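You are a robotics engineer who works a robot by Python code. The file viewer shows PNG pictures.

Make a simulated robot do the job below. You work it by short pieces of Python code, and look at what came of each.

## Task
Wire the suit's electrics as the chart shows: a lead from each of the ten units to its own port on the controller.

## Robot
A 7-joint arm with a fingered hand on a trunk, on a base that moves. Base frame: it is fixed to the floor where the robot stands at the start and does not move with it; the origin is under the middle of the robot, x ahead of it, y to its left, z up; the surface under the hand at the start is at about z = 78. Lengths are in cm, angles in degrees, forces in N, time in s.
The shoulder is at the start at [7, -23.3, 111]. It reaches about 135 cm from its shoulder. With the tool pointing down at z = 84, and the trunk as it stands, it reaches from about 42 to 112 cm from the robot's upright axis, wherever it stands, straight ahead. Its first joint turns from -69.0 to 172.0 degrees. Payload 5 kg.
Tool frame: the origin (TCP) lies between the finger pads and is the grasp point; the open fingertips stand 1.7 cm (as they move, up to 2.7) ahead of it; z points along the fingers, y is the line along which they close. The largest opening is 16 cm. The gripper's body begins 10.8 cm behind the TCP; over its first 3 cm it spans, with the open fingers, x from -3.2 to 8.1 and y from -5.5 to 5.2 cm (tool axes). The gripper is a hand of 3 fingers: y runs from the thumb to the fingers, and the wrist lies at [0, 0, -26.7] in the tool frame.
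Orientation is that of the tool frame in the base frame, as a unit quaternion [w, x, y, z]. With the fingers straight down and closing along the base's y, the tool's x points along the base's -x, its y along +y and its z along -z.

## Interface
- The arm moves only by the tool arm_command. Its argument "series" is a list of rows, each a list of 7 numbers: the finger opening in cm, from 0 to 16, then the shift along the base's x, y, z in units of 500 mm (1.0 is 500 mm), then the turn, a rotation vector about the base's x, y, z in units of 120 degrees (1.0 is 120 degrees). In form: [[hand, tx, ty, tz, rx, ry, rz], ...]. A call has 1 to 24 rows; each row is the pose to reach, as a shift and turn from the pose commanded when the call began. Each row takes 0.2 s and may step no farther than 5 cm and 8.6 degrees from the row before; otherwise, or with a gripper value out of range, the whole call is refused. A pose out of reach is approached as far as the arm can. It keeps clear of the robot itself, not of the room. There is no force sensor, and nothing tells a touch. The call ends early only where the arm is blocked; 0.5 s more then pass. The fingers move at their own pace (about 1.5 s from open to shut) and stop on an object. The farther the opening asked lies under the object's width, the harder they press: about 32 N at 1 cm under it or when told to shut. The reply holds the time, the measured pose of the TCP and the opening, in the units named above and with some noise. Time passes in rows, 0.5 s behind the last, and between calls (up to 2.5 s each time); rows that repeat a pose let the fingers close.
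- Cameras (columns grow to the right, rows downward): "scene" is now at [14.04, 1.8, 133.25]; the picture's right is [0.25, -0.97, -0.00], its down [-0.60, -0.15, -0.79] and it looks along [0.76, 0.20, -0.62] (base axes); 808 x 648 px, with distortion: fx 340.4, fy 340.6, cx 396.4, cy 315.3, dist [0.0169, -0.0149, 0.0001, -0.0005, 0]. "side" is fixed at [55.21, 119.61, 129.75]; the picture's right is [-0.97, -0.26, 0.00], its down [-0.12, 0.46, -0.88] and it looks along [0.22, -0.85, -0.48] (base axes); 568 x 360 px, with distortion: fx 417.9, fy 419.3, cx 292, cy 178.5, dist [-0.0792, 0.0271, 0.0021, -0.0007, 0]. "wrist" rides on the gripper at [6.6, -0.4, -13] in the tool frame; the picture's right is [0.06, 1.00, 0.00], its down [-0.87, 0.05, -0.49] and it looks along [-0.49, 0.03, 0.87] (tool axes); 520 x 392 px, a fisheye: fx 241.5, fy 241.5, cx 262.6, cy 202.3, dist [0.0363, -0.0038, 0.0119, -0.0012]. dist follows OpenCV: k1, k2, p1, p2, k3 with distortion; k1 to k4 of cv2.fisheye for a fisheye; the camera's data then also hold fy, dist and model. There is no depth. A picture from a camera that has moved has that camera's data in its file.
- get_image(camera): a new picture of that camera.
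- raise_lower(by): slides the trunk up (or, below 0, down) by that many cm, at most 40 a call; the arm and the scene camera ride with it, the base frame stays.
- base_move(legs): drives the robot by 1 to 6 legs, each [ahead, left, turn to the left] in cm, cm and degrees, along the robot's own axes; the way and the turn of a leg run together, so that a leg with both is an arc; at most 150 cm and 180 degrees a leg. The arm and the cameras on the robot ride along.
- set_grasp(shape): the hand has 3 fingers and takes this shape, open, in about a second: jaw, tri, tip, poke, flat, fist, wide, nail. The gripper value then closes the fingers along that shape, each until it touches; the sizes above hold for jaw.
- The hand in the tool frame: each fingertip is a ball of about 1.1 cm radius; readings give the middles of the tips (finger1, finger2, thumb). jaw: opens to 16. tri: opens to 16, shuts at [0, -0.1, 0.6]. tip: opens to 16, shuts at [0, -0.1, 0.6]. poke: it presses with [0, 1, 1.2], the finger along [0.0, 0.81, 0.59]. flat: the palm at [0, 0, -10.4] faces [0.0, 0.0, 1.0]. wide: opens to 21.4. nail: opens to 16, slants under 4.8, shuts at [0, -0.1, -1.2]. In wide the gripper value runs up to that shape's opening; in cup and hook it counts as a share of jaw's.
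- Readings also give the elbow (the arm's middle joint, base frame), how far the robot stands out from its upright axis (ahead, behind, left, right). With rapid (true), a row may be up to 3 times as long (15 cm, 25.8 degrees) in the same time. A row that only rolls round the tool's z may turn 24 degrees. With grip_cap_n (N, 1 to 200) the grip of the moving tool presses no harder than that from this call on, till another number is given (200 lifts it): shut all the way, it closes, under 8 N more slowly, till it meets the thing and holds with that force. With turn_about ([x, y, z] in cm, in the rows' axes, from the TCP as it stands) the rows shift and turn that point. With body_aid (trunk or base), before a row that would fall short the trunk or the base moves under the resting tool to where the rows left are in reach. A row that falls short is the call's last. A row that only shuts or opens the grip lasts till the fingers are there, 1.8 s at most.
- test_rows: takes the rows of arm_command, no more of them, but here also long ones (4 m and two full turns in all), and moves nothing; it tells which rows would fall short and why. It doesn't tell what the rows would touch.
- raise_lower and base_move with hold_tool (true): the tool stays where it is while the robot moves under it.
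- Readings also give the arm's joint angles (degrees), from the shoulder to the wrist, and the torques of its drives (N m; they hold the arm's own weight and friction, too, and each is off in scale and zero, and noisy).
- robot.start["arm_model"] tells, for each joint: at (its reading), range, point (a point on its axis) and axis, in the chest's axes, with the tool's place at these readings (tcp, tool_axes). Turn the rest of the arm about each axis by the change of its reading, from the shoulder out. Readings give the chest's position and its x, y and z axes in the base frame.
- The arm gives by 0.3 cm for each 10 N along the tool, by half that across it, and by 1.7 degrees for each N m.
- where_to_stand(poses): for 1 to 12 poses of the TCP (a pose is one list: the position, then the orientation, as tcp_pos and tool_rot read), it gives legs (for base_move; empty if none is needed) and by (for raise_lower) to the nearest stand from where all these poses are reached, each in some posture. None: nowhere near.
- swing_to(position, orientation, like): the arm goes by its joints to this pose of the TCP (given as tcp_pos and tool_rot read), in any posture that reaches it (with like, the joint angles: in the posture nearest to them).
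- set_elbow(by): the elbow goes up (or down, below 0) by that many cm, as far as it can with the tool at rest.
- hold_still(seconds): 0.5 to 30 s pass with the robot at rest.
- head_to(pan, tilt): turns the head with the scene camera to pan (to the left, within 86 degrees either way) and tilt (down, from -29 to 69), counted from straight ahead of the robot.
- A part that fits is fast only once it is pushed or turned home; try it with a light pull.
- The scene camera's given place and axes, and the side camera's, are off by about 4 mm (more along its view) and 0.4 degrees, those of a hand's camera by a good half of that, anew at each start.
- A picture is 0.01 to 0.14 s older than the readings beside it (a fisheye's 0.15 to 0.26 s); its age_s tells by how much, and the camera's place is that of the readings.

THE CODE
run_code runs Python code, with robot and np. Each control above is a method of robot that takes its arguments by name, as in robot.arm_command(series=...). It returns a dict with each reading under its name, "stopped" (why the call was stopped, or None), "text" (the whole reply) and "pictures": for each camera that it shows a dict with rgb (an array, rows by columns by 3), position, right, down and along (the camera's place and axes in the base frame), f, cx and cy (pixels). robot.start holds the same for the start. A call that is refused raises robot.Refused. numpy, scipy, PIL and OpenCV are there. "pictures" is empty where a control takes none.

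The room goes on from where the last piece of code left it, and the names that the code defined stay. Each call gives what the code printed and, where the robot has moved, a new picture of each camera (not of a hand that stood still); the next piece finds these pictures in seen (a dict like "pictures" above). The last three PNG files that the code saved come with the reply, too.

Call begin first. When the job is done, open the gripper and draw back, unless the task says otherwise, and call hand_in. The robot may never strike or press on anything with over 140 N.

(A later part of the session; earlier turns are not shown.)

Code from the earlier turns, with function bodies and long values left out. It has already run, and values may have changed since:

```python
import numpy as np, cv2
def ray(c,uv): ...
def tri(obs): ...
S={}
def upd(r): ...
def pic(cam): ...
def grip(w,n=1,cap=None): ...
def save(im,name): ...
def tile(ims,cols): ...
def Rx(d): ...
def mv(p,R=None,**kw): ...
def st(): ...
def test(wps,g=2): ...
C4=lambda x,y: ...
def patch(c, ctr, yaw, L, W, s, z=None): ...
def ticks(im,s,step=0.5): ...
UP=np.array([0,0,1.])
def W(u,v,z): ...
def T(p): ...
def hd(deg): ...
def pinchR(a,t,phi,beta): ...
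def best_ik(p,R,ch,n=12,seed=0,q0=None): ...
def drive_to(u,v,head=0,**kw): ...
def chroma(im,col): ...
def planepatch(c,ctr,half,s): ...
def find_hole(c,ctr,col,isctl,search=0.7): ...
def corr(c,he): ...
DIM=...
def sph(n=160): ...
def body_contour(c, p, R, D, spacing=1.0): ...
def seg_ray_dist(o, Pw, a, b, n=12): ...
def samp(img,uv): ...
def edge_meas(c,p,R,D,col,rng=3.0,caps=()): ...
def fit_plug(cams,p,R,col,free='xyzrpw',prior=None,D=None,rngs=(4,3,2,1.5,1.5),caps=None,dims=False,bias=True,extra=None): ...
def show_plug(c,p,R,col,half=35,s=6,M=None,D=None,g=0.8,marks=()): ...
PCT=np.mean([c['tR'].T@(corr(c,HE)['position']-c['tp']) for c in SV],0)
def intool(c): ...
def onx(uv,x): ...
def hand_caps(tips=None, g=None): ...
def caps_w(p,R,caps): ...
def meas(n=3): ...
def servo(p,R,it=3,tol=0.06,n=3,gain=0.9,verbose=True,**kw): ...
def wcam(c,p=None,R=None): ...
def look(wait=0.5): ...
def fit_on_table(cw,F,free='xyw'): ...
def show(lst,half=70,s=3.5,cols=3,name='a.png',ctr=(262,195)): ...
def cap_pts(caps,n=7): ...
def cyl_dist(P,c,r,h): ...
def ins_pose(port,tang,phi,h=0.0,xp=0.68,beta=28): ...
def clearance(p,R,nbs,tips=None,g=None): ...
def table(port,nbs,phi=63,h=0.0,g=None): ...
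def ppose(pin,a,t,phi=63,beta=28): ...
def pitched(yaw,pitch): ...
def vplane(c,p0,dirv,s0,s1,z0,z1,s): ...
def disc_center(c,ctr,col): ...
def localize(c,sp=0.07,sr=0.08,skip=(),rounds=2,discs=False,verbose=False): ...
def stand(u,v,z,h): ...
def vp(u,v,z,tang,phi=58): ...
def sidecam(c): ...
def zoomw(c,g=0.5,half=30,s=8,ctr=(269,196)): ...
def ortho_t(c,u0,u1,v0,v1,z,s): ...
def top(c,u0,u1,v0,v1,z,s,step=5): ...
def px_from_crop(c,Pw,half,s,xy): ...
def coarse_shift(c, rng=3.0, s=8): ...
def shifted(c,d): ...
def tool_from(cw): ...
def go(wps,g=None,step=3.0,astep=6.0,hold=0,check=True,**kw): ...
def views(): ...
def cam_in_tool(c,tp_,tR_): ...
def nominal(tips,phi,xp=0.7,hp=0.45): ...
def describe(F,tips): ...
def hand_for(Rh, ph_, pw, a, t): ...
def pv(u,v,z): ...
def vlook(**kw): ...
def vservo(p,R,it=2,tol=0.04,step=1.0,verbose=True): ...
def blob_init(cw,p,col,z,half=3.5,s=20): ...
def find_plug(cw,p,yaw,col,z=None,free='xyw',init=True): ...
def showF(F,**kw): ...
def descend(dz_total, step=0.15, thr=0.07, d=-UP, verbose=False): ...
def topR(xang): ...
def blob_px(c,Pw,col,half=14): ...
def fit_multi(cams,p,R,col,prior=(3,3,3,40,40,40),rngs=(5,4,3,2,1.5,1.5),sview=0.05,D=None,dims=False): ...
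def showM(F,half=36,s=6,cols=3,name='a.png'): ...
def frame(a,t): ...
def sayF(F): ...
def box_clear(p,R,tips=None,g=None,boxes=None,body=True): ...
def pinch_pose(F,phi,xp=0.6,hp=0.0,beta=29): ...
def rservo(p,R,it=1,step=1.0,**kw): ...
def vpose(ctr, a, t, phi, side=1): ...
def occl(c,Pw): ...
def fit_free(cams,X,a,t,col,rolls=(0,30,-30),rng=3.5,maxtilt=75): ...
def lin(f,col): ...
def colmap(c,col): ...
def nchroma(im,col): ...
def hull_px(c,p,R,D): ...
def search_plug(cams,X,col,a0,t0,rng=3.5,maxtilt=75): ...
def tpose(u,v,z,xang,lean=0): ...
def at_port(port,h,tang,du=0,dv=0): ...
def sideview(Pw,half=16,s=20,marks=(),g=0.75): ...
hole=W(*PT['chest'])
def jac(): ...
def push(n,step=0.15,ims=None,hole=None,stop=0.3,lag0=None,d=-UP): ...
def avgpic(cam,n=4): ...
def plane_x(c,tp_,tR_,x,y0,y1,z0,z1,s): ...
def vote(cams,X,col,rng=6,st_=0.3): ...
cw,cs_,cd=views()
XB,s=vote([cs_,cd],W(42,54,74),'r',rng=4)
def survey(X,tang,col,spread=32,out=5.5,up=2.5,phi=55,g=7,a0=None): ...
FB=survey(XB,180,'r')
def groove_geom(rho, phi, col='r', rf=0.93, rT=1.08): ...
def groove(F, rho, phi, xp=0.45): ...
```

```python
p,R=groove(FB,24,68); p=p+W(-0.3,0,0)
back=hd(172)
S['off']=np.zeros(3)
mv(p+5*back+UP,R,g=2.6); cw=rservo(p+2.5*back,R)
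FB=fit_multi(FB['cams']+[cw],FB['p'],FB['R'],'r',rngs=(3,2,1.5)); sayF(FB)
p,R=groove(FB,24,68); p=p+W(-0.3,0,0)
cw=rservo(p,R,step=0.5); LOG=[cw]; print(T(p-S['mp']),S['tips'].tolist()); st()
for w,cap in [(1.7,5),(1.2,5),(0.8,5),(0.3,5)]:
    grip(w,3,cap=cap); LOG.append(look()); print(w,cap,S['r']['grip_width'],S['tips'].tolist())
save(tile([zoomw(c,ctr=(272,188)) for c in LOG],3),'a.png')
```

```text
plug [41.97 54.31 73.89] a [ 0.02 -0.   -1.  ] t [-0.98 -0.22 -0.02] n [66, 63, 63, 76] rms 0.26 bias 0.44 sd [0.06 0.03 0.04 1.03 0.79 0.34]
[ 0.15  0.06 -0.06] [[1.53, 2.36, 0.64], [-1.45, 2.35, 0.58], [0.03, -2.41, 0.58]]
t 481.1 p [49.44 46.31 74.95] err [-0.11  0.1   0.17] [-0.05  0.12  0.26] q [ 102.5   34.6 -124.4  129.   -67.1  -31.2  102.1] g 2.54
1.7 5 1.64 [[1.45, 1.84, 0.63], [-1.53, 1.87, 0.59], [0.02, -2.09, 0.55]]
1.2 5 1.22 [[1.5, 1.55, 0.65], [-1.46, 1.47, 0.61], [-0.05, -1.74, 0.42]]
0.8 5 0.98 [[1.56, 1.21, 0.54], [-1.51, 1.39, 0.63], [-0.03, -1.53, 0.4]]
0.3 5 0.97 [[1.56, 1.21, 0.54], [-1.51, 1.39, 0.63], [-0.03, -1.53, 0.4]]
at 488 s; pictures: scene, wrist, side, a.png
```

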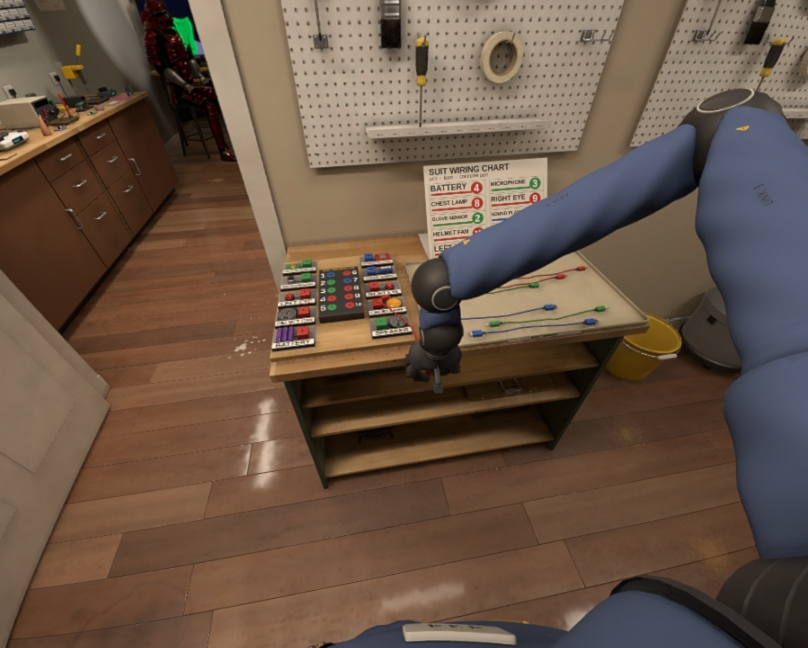

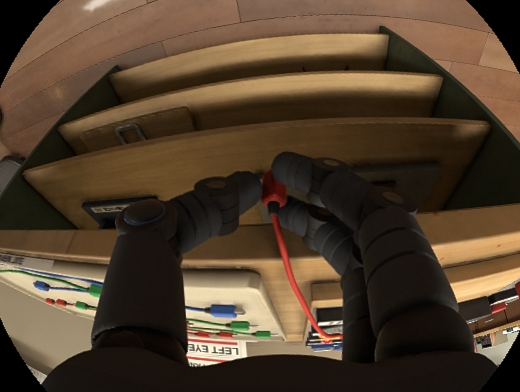

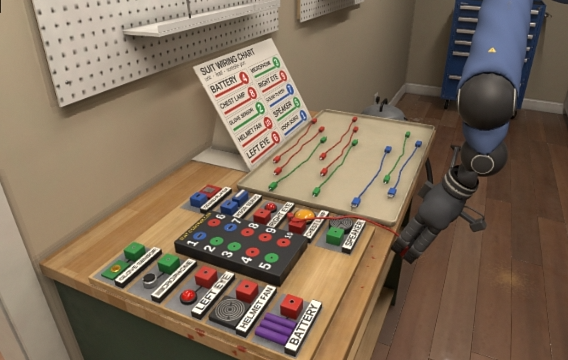

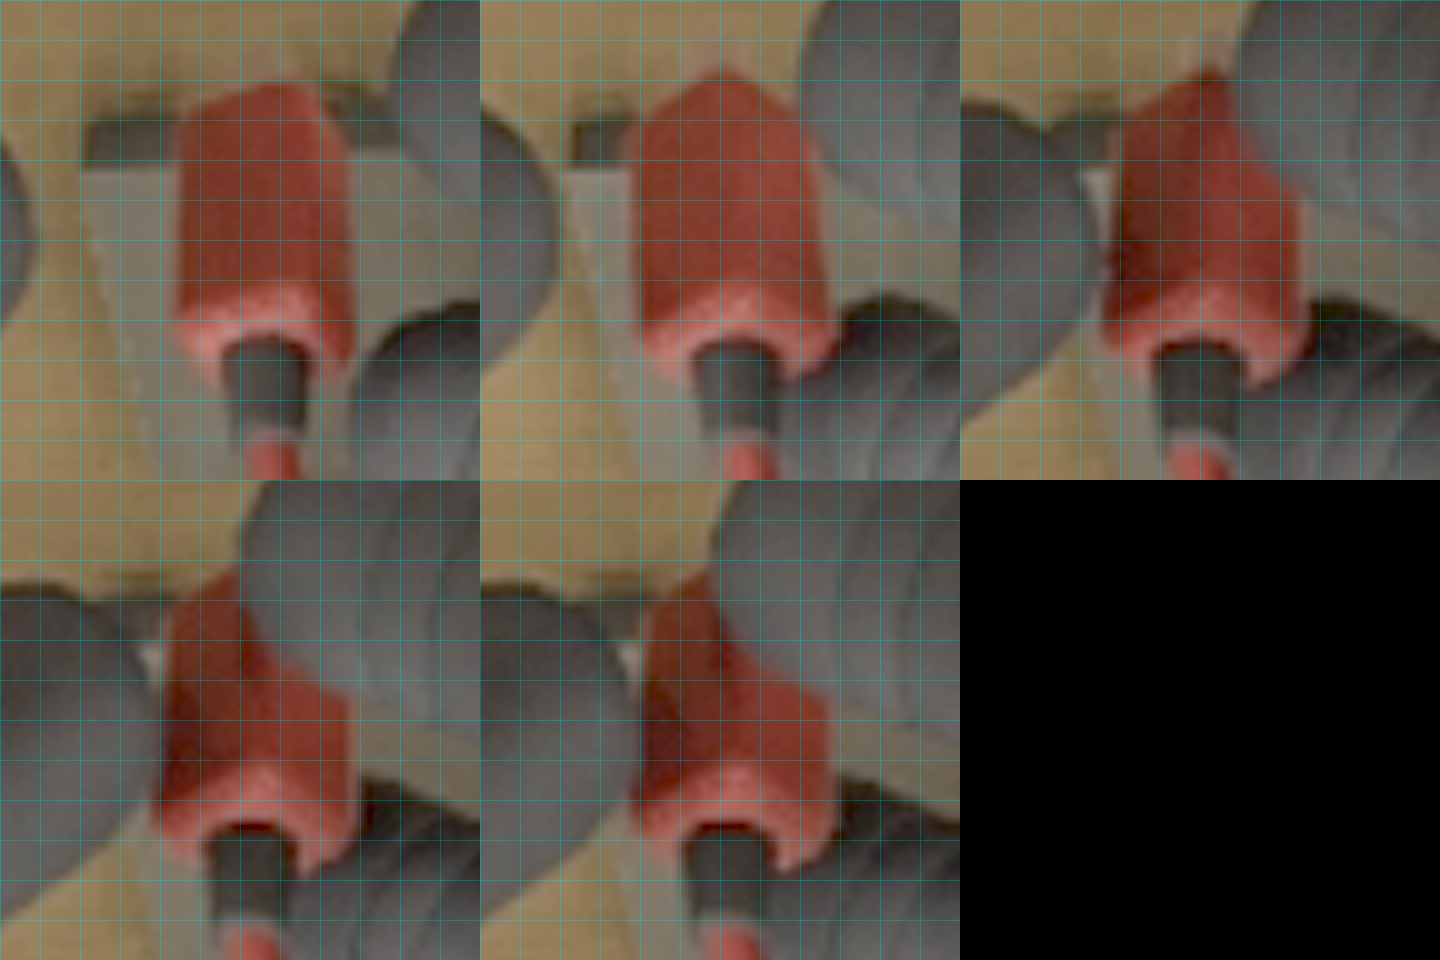

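```python
LOG=[LOG[-1]]
grip(0.0,3,cap=10); LOG.append(look()); print(S['r']['grip_width'],S['tips'].tolist())
grip(0.0,3,cap=15); LOG.append(look()); print(S['r']['grip_width'],S['tips'].tolist())
mv(S['cp']+W(-2.5,0,2),step=0.7); LOG.append(look()); print(S['tips'].tolist())
go([vpose(W(39,55,86),-UP,hd(175),70),vpose(W(45,55,94),-UP,hd(180),70)],step=1.5); LOG.append(look()); print(S['tips'].tolist())
go([vpose(W(52,48,96),-UP,hd(200),70)],step=1.5); LOG.append(look()); print(S['tips'].tolist())
save(tile([zoomw(c,ctr=(272,188)) for c in LOG],3),'a.png')
```

```text
0.93 [[1.55, 0.89, 0.38], [-1.51, 1.46, 0.53], [0.08, -1.41, 0.46]]
0.71 [[1.54, 0.94, 0.47], [-1.52, 1.39, 0.6], [-0.03, -1.29, 0.39]]
[[1.5, 0.82, 0.47], [-1.52, 1.39, 0.6], [-0.03, -1.29, 0.39]]
[[1.54, 0.87, 0.37], [-1.52, 1.39, 0.6], [-0.03, -1.29, 0.39]]
[[1.54, 0.87, 0.37], [-1.52, 1.39, 0.6], [-0.03, -1.29, 0.39]]
at 498 s; pictures: scene, wrist, side, a.png
```

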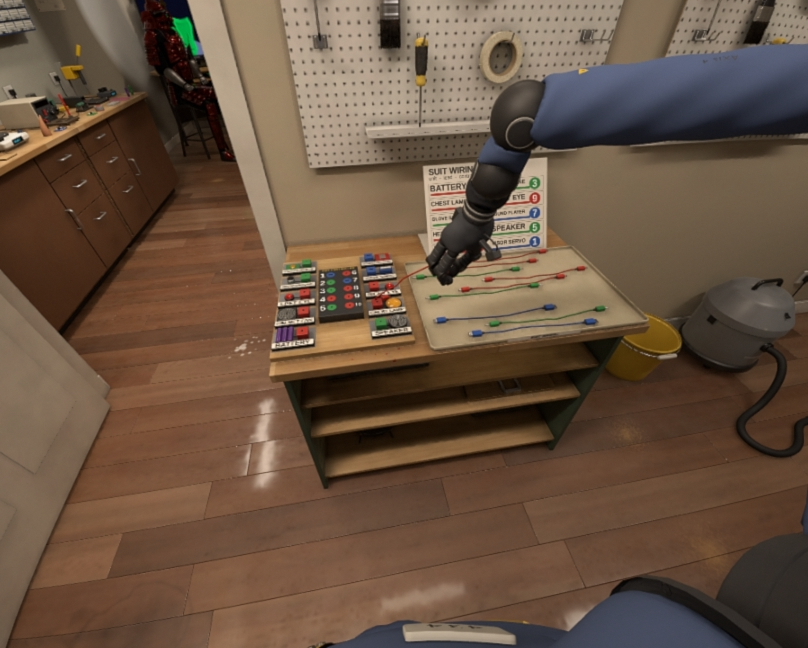

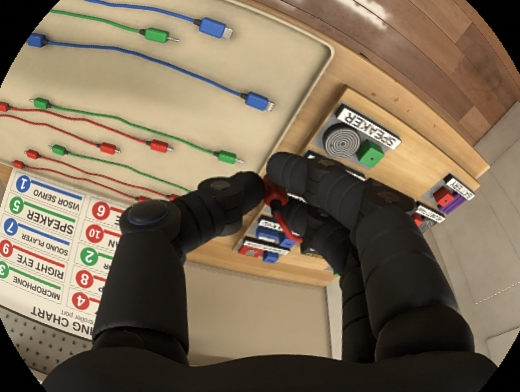

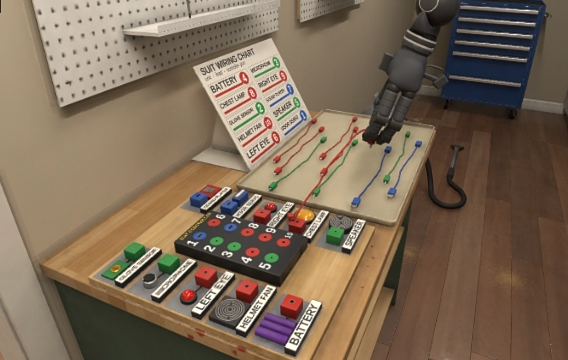

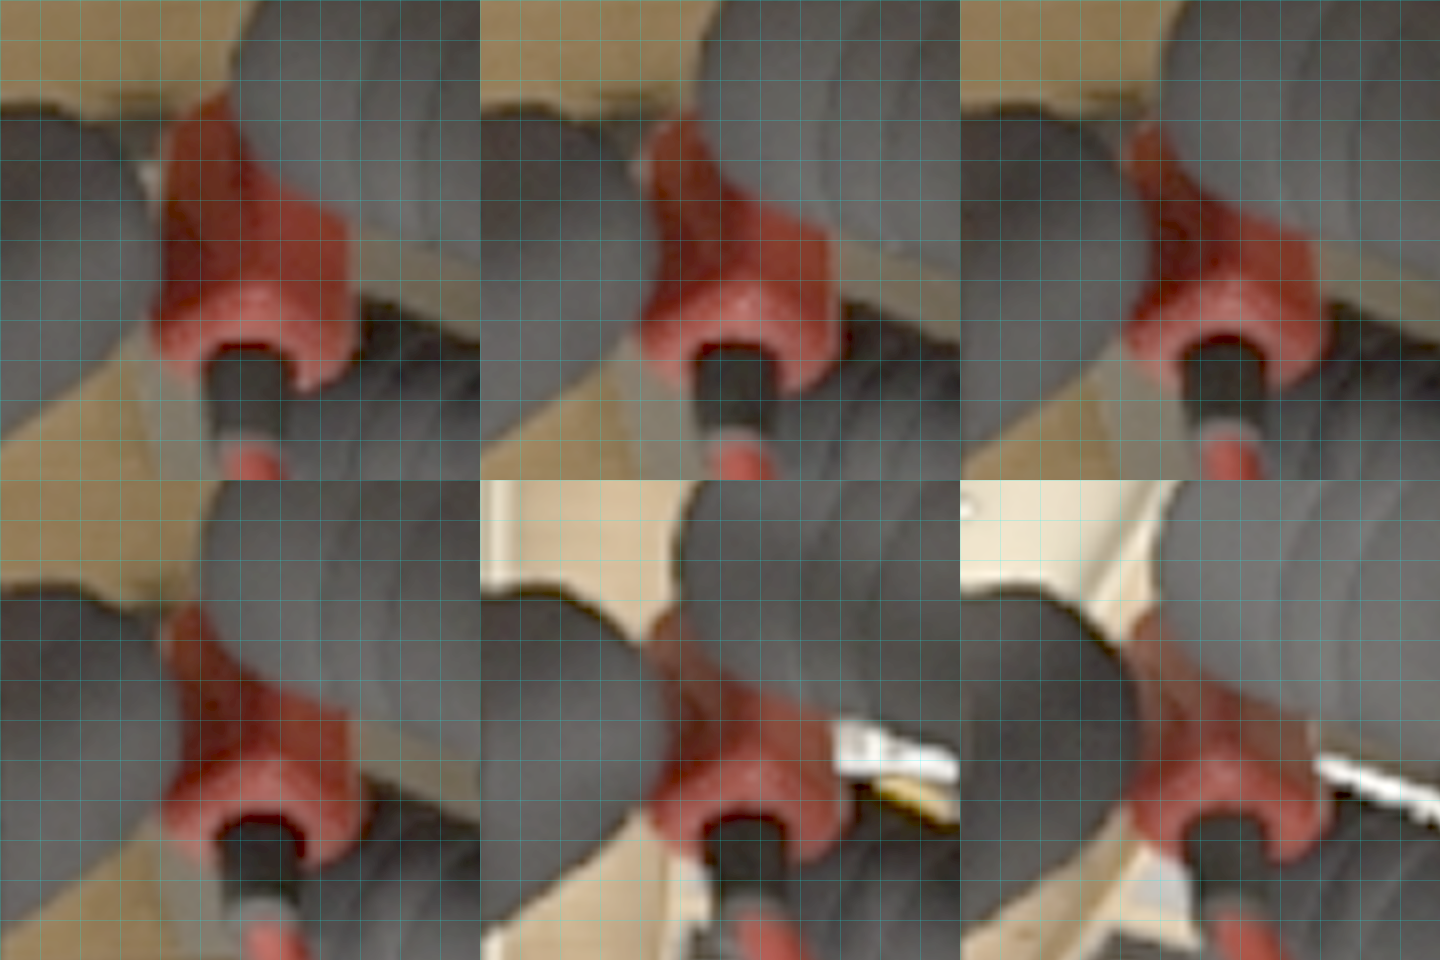

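```python
go([vpose(W(55,56,104),-UP,hd(200),70),vpose(W(56,60,112),-UP,hd(200),70),vpose(W(52,74,112),-UP,hd(200),70)],step=2)
PV=[]
for tang,pos in [(200,(50,76,110)),(245,(50,76,110)),(290,(50,76,110))]:
    go([vpose(W(*pos),-UP,hd(tang),70)],step=2,astep=7); cw=look(1.0); cd=sidecam(pic('side')); cwl=localize(cw,verbose=True)
    tp_,tR_=tool_from(cwl); PV.append((tp_,tR_,cd,cwl,S['tips'].copy()))
def intool_cams(PV):
    out=[]
    for v in PV:
        c=cam_in_tool(v[2],v[0],v[1]); c['tp']=np.zeros(3); c['tR']=np.eye(3); c['tips']=v[4]; out.append(c)
    return out
def wtool(c):
    c=intool(c); c['tp']=np.zeros(3); c['tR']=np.eye(3); return c
Rn=frame(np.array([np.cos(np.radians(71)),0,np.sin(np.radians(71))]),np.array([1.,0,0]))@Rx(45); pn=np.array([0,0.45,0.55])+0.45*Rn[:,0]
cams=intool_cams(PV)
FW=fit_multi([wtool(PV[0][3])],pn,Rn,'r',prior=(.15,.15,.15,15,5,5),rngs=(3,2,1.5,1.5),sview=1e-3)
FH=fit_multi([wtool(PV[0][3])]+cams,pn,Rn,'r',prior=(.3,.3,.3,15,10,10),rngs=(2,2,1.5,1.5),sview=0.03)
for F_ in (FW,FH): print(F_['p'],F_['R'][:,0],'tip',F_['p']+(F_['D']['L']/2+.95)*F_['R'][:,0],F_['n'],F_['rms'],F_['sd'])
save(tile([show_plug(c,FH['p']+d,FH['R'],'r',M=m,half=(32 if i==0 else 20),s=(10 if i==0 else 16),g=0.65) for i,(c,m,d) in enumerate(zip(FH['cams'],FH['M'],FH['dv']))],2),'a.png')
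```

```text
loc ['batt', 'speaker'] [ 0.   -0.03  0.03  0.01  0.01 -0.  ] 0.05
loc ['p7', 'p9', 'p10', 'visor', 'reye', 'chest', 'batt'] [-0.04 -0.02  0.03  0.02  0.03 -0.04] 0.05
loc ['p1', 'p2', 'p3', 'p4', 'p5', 'leye', 'fan', 'batt'] [-0.04 -0.04 -0.07  0.1  -0.06  0.01] 0.04
[-0.13  0.51  0.83] [0.29 0.05 0.96] tip [0.51 0.62 2.95] [25] 0.3285105510874165 [0.07 0.02 0.13 3.61 1.89 2.24]
[-0.16  0.55  0.93] [0.38 0.04 0.92] tip [0.7  0.63 2.98] [18, 9, 3, 8] 0.3508441221817742 [0.04 0.03 0.05 6.8  2.03 2.36]
at 513 s; pictures: scene, wrist, side, a.png
```

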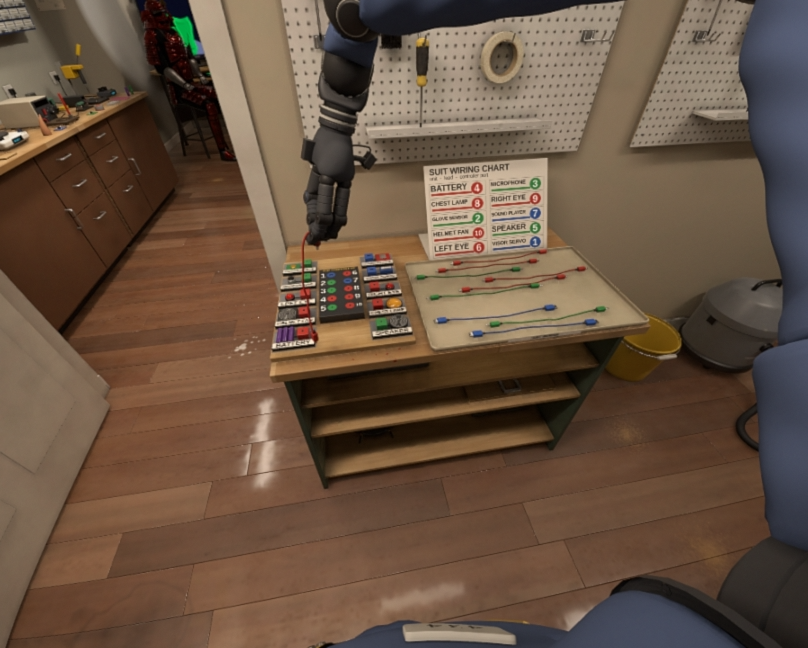

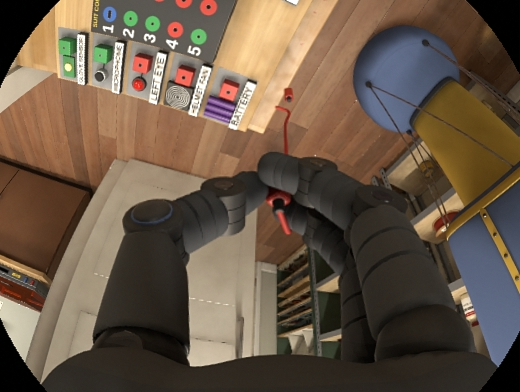

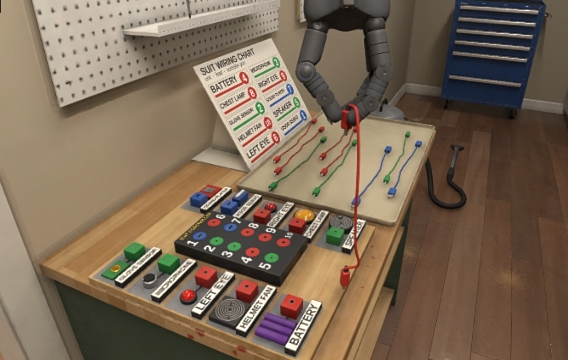

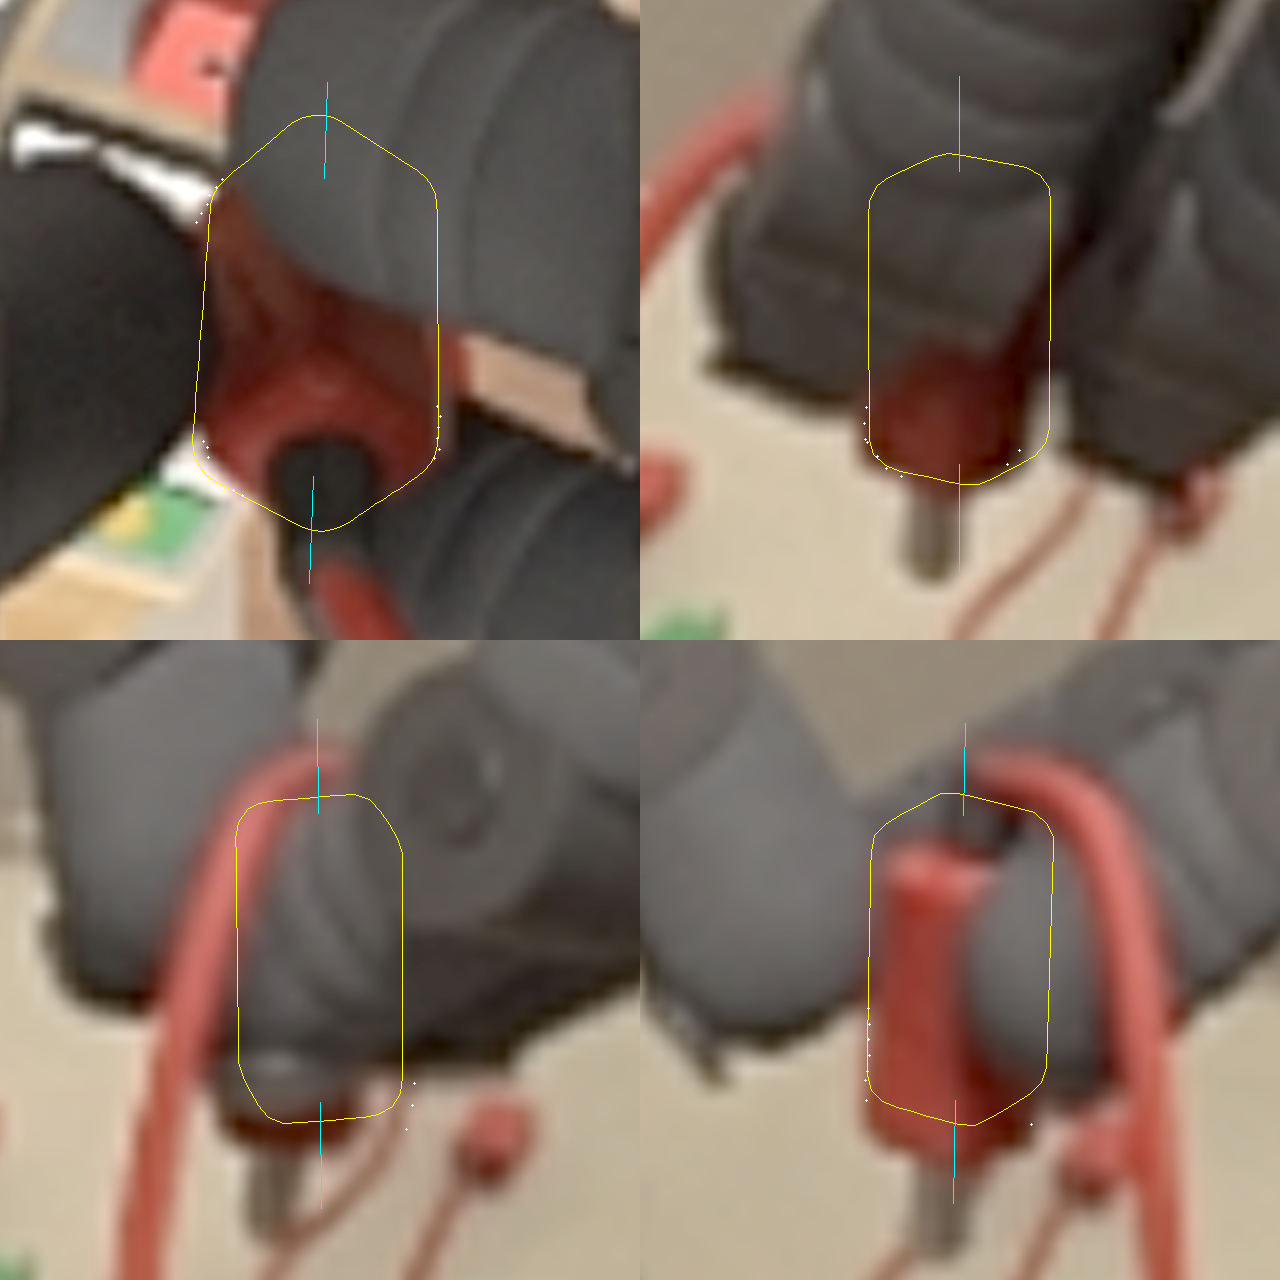

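```python
uvs=[px_from_crop(c,FH['p']+d,20,16,xy) for c,d,xy in zip(cams,FH['dv'][1:],[(292,583),(274,608),(300,622)])]
X,e=tri(list(zip(cams,uvs))); print('tip',X,e)
cwt=wtool(PV[0][3]); uvb=px_from_crop(cwt,FH['p'],32,10,(335,580))
def axis_from(tipT,cwt,uvb,col):
    v=ray(cwt,uvb)[0]; Lt=DIM[col]['L']+DIM[col]['tip']+0.8; d=tipT-PCT; b=d@v; s=b-np.sqrt(Lt**2-(d@d-b*b)); Bp=PCT+s*v; return (tipT-Bp)/Lt,Bp
a_,Bp=axis_from(X,cwt,uvb,'r'); print(a_,Bp,np.degrees(np.arctan2(a_[2],a_[0])))
Rn=frame(a_,np.array([1.,0,0]))@Rx(45); pn=X-(1.27+.95)*a_
save(tile([show_plug(c,pn,Rn,'r',half=(32 if i==0 else 20),s=(10 if i==0 else 16),g=0.65) for i,c in enumerate([cwt]+cams)],2),'a.png')
```

```text
tip [0.51 0.47 3.37] [1.162649761862352, 0.40988106188276624, 0.9603595127573983]
[ 0.39 -0.04  0.92] [-1.18  0.67 -0.57] 66.73692567869604
at 513 s; pictures: a.png
```

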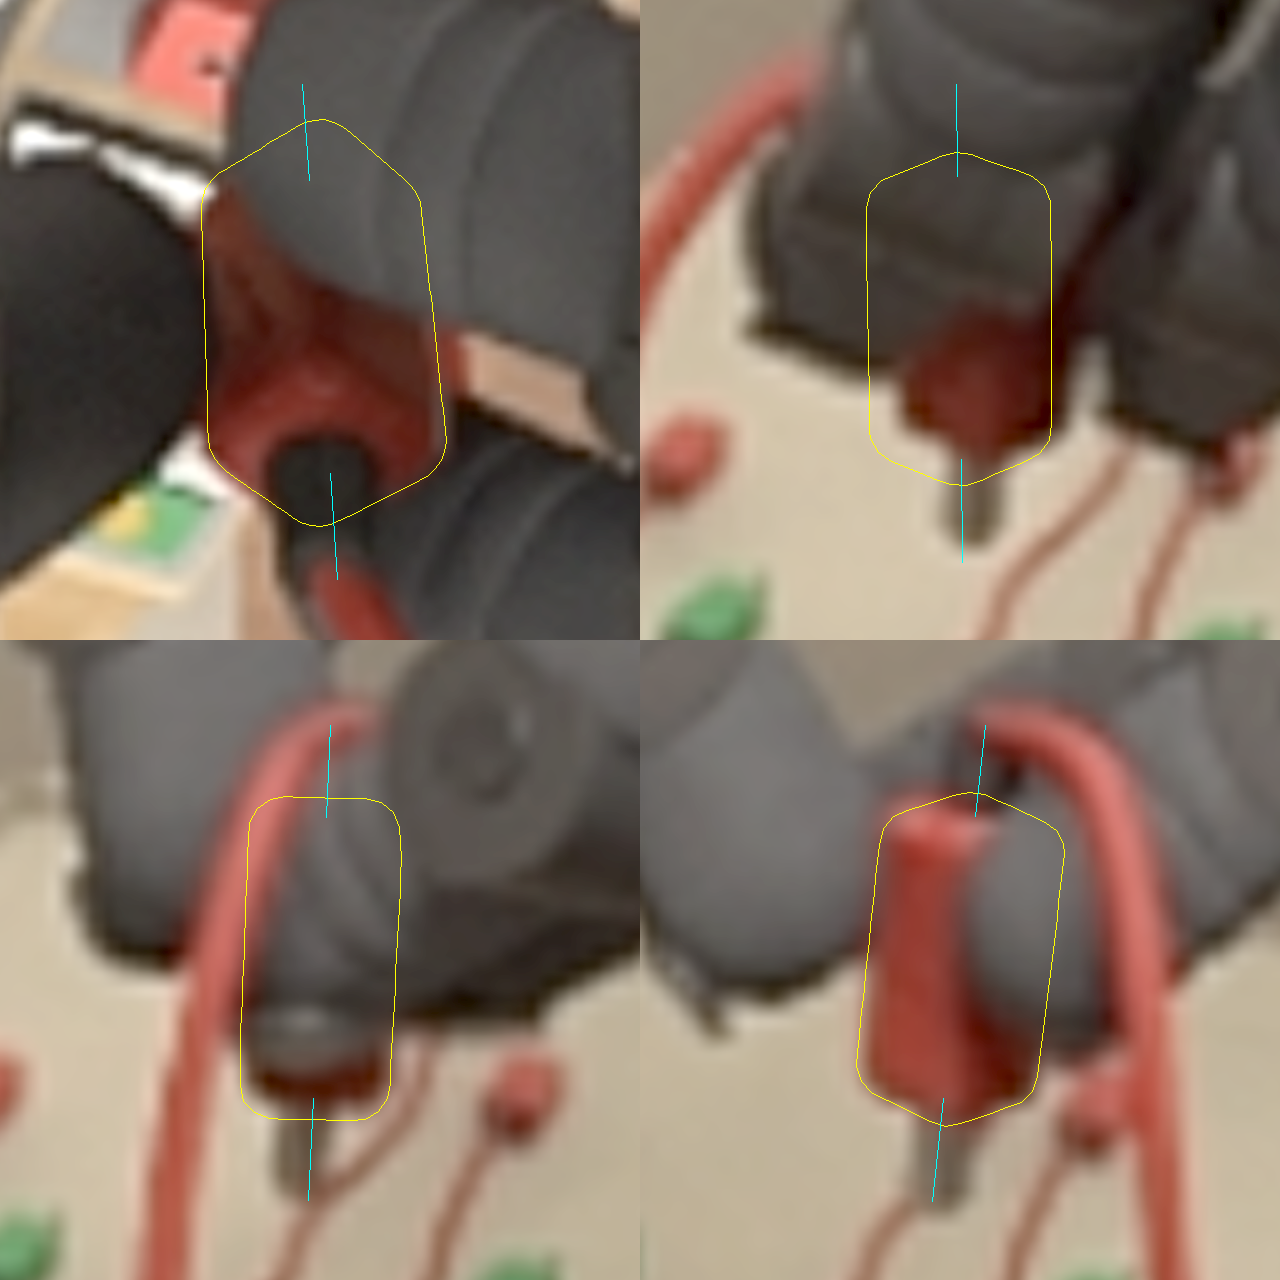

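```python
tipT=np.array([0.51,0.5,3.3]); Rh=frame(np.array([0.37,-0.02,0.93]),np.array([1.,0,0]))
def tipat(u,v,z,tang): return hand_for(Rh,tipT,W(u,v,z),-UP,hd(tang))
go([tipat(52,60,108,220),tipat(56,36,107,190),tipat(56,38,102,190),tipat(57,45,97,195),tipat(60,56,92,200),at_port('chest',5,205)],step=2)
S['off']=np.zeros(3)
vservo(*at_port('chest',1.5,205),it=1); cw=vservo(*at_port('chest',0.3,205),it=1)
ims=[sideview(hole+UP,half=14,s=12,marks=[hole,S['vp']+S['vR']@tipT])]; l0=push(8,ims=ims,hole=hole,stop=0.22); save(tile(ims,4),'a.png')
```

```text
vservo [-0.14  0.03 -0.06] [ 0.16 -0.28  0.02] 1
  vservo [ 0.02 -0.07  0.02] [ 0.18 -0.29  0.11] 1
  vservo [-0.1  -0.1   0.13] [ 0.21 -0.25  0.04] 1
  vservo [0.07 0.01 0.06] [ 0.1  -0.29  0.04] 1
  tip-hole [-0.08 -0.05  0.22] lag [ 0.   -0.03  0.13] Fz -0.2 [0 0 0] 1
  tip-hole [-0.05  0.01 -0.02] lag [0.04 0.03 0.05] Fz -0.2 [0 0 0] 1
  tip-hole [-0.05 -0.01 -0.12] lag [0.04 0.01 0.1 ] Fz -0.7 [0 0 0] 1
  tip-hole [-0.04  0.   -0.13] lag [0.05 0.02 0.23] Fz 0.5 [0 0 0] 1
at 536 s; pictures: scene, wrist, side, a.png
```

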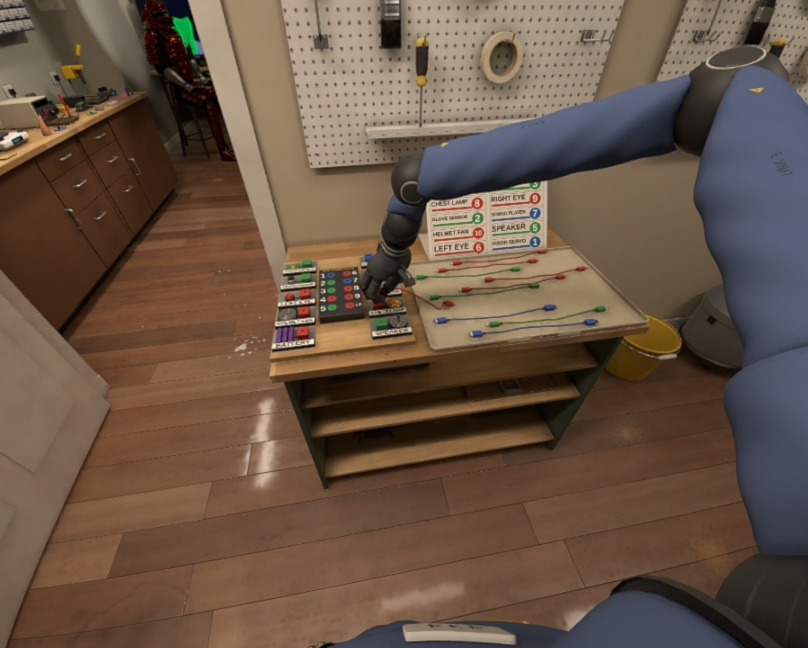

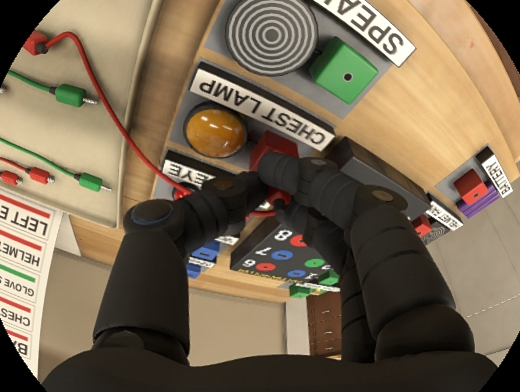

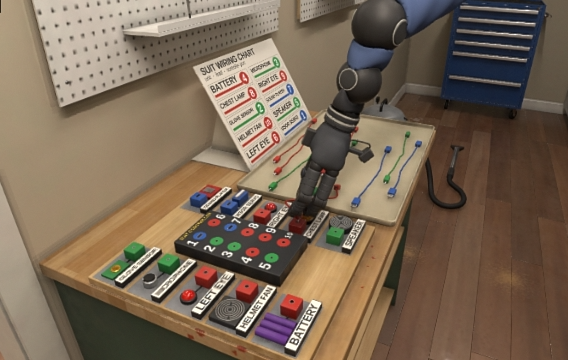

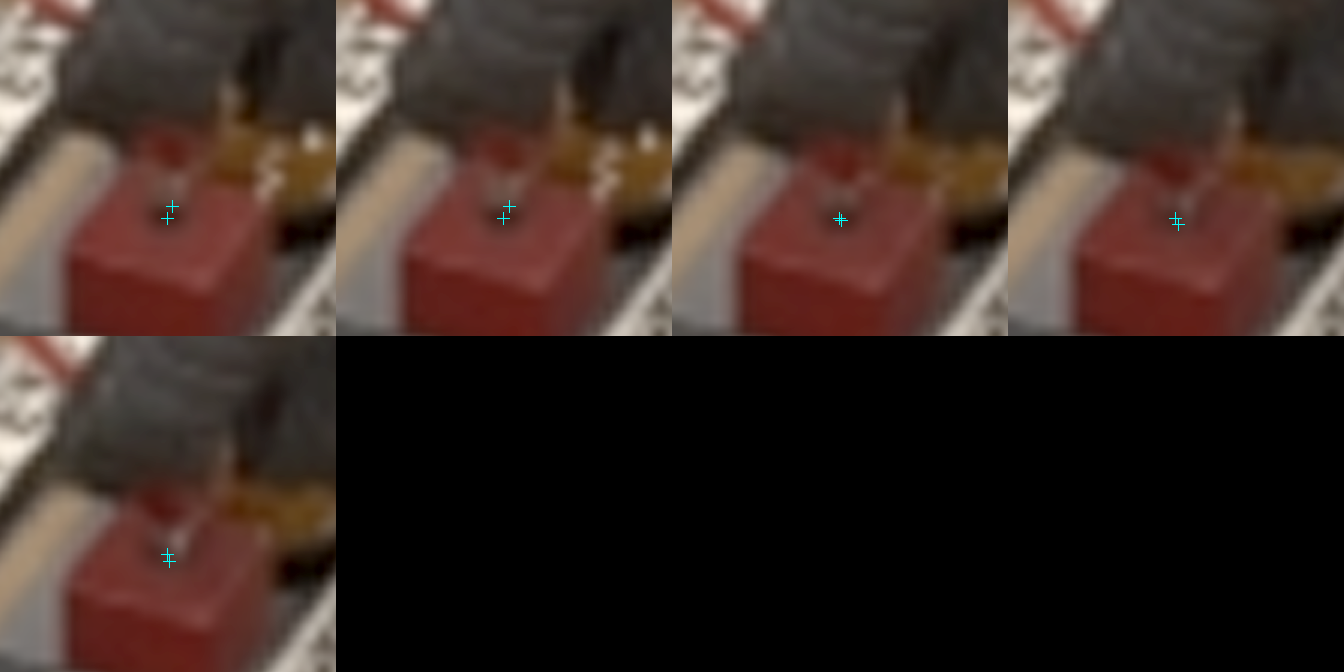

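```python
def push2(n,step=0.12,ims=None,hole=None,fstop=9,d=-UP,ref=None):
    if ref is None:
        taus=[]
        for i in range(3): upd(robot.hold_still(seconds=0.5)); taus.append(S['r']['joint torques'])
        ref=np.mean(taus,0)
    J=jac(); t0=np.array(S['r']['fingertips'])
    for k in range(n):
        mv(S['cp']+d*step); taus=[S['r']['joint torques']]; cw=vlook(); taus.append(S['r']['joint torques'])
        dt=np.mean(taus,0)-ref; fz=-(J[2]@dt)/(J[2]@J[2])
        tw=S['vp']+S['vR']@tipT; tc=S['cp']-S['off']+S['vR']@tipT
        print('  aim %.2f'%(tc-hole)[2],'tip-hole',T(tw-hole),'Fz %.1f'%fz,(np.abs(S['tips']-t0).max(1)>1e-6).astype(int),cw['nl']); t0=S['tips'].copy()
        if ims is not None: ims.append(sideview(hole+UP,half=14,s=12,marks=[hole,tw])); ims.append(zoomw(cw,ctr=(272,188),half=28,s=6))
        if fz>fstop: break
    return ref
ims=[]; ref=push2(8,ims=ims,hole=hole); save(tile(ims,4),'a.png')
```

```text
aim -0.48 tip-hole [-0.05 -0.07 -0.23] Fz 0.7 [0 0 0] 1
  aim -0.60 tip-hole [-0.12 -0.03 -0.36] Fz 2.2 [0 1 0] 1
  aim -0.72 tip-hole [-0.09 -0.03 -0.47] Fz 3.7 [0 0 1] 1
  aim -0.84 tip-hole [-0.13 -0.01 -0.49] Fz 5.2 [0 0 0] 1
  aim -0.95 tip-hole [-0.09 -0.03 -0.55] Fz 6.6 [0 0 0] 1
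  aim -1.07 tip-hole [-0.09  0.   -0.58] Fz 7.1 [0 0 0] 1
  aim -1.19 tip-hole [-0.05 -0.07 -0.56] Fz 8.7 [0 0 0] 1
  aim -1.31 tip-hole [ 0.02 -0.03 -0.68] Fz 10.1 [1 0 0] 1
at 545 s; pictures: scene, wrist, side, a.png
```

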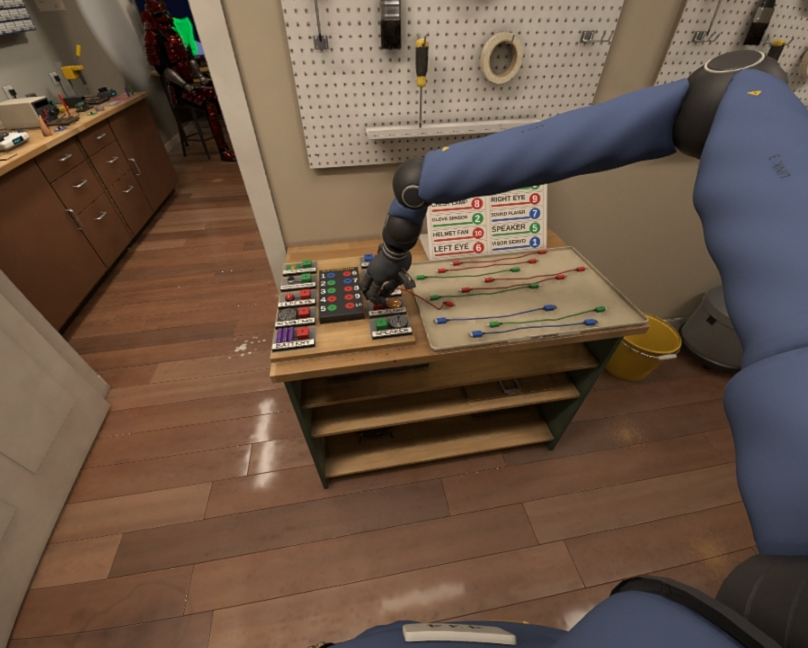

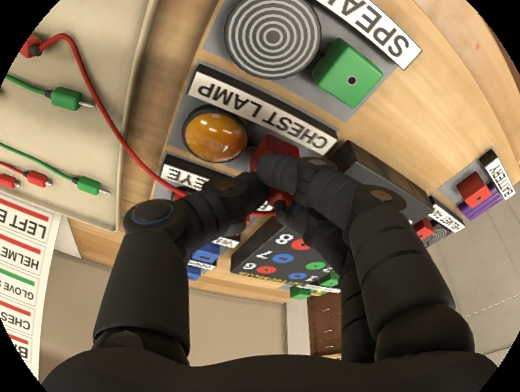

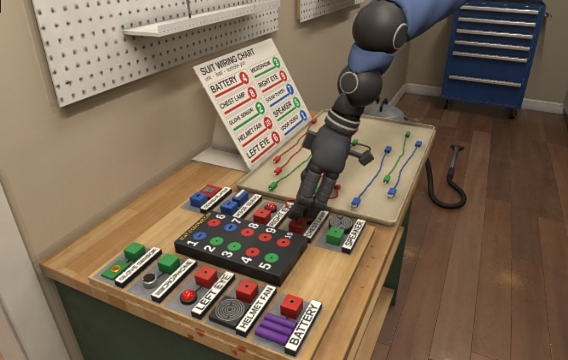

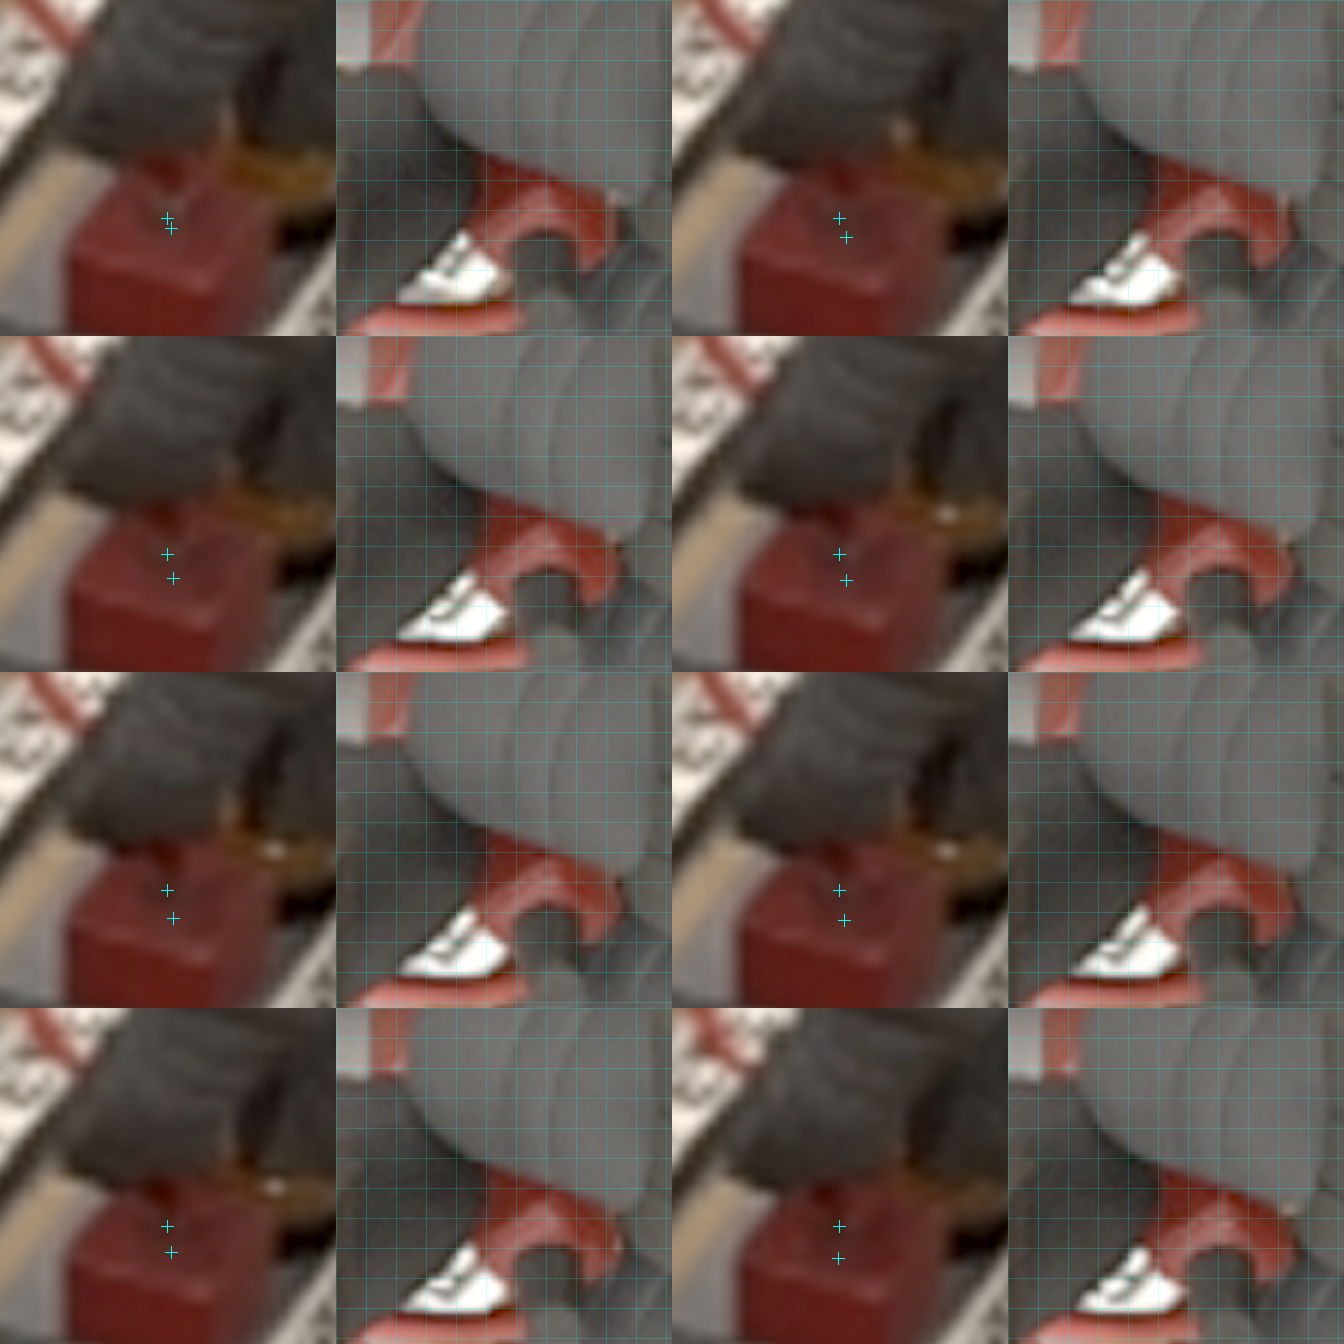

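```python
ims=[]; push2(8,step=0.2,d=UP,hole=hole,ref=ref,ims=None,fstop=30)
mv(S['cp']+[0,0,1.5],step=0.5); cw=vlook(); 
save(tile([sideview(hole+2*UP,half=16,s=16,marks=[hole,S['vp']+S['vR']@tipT]),zoomw(cw,ctr=(272,188),half=32,s=8),zoomw(PV[0][3],ctr=(272,188),half=32,s=8),zoomw(PV[1][3],ctr=(272,188),half=32,s=8),zoomw(PV[2][3],ctr=(272,188),half=32,s=8)],3),'a.png')
print(S['tips'],[v[4] for v in PV])
```

```text
aim -1.11 tip-hole [ 0.05 -0.07 -0.67] Fz 7.3 [1 0 0] 1
  aim -0.92 tip-hole [ 0.01 -0.04 -0.61] Fz 3.2 [1 1 0] 1
  aim -0.72 tip-hole [-0.02 -0.07 -0.57] Fz -0.3 [1 0 1] 1
  aim -0.52 tip-hole [-0.06 -0.04 -0.5 ] Fz -3.4 [1 1 1] 1
  aim -0.32 tip-hole [-0.11 -0.14 -0.19] Fz -3.8 [0 0 0] 1
  aim -0.12 tip-hole [-0.08 -0.04 -0.02] Fz -0.5 [1 1 0] 1
  aim 0.08 tip-hole [-0.06 -0.05  0.12] Fz -0.3 [0 0 0] 1
  aim 0.28 tip-hole [-0.15 -0.04  0.42] Fz -1.3 [0 0 0] 1
[[ 1.53  0.27  0.31]
 [-1.54  1.56  0.79]
 [ 0.01 -1.    0.5 ]] [array([[ 1.54,  0.87,  0.37],
       [-1.52,  1.39,  0.6 ],
       [-0.03, -1.29,  0.39]]), array([[ 1.42,  0.67,  0.52],
       [-1.48,  1.35,  0.53],
       [ 0.04, -1.21,  0.41]]), array([[ 1.43,  0.3 ,  0.35],
       [-1.45,  1.36,  0.7 ],
       [-0.02, -1.13,  0.4 ]])]
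at 555 s; pictures: scene, wrist, side, a.png
```

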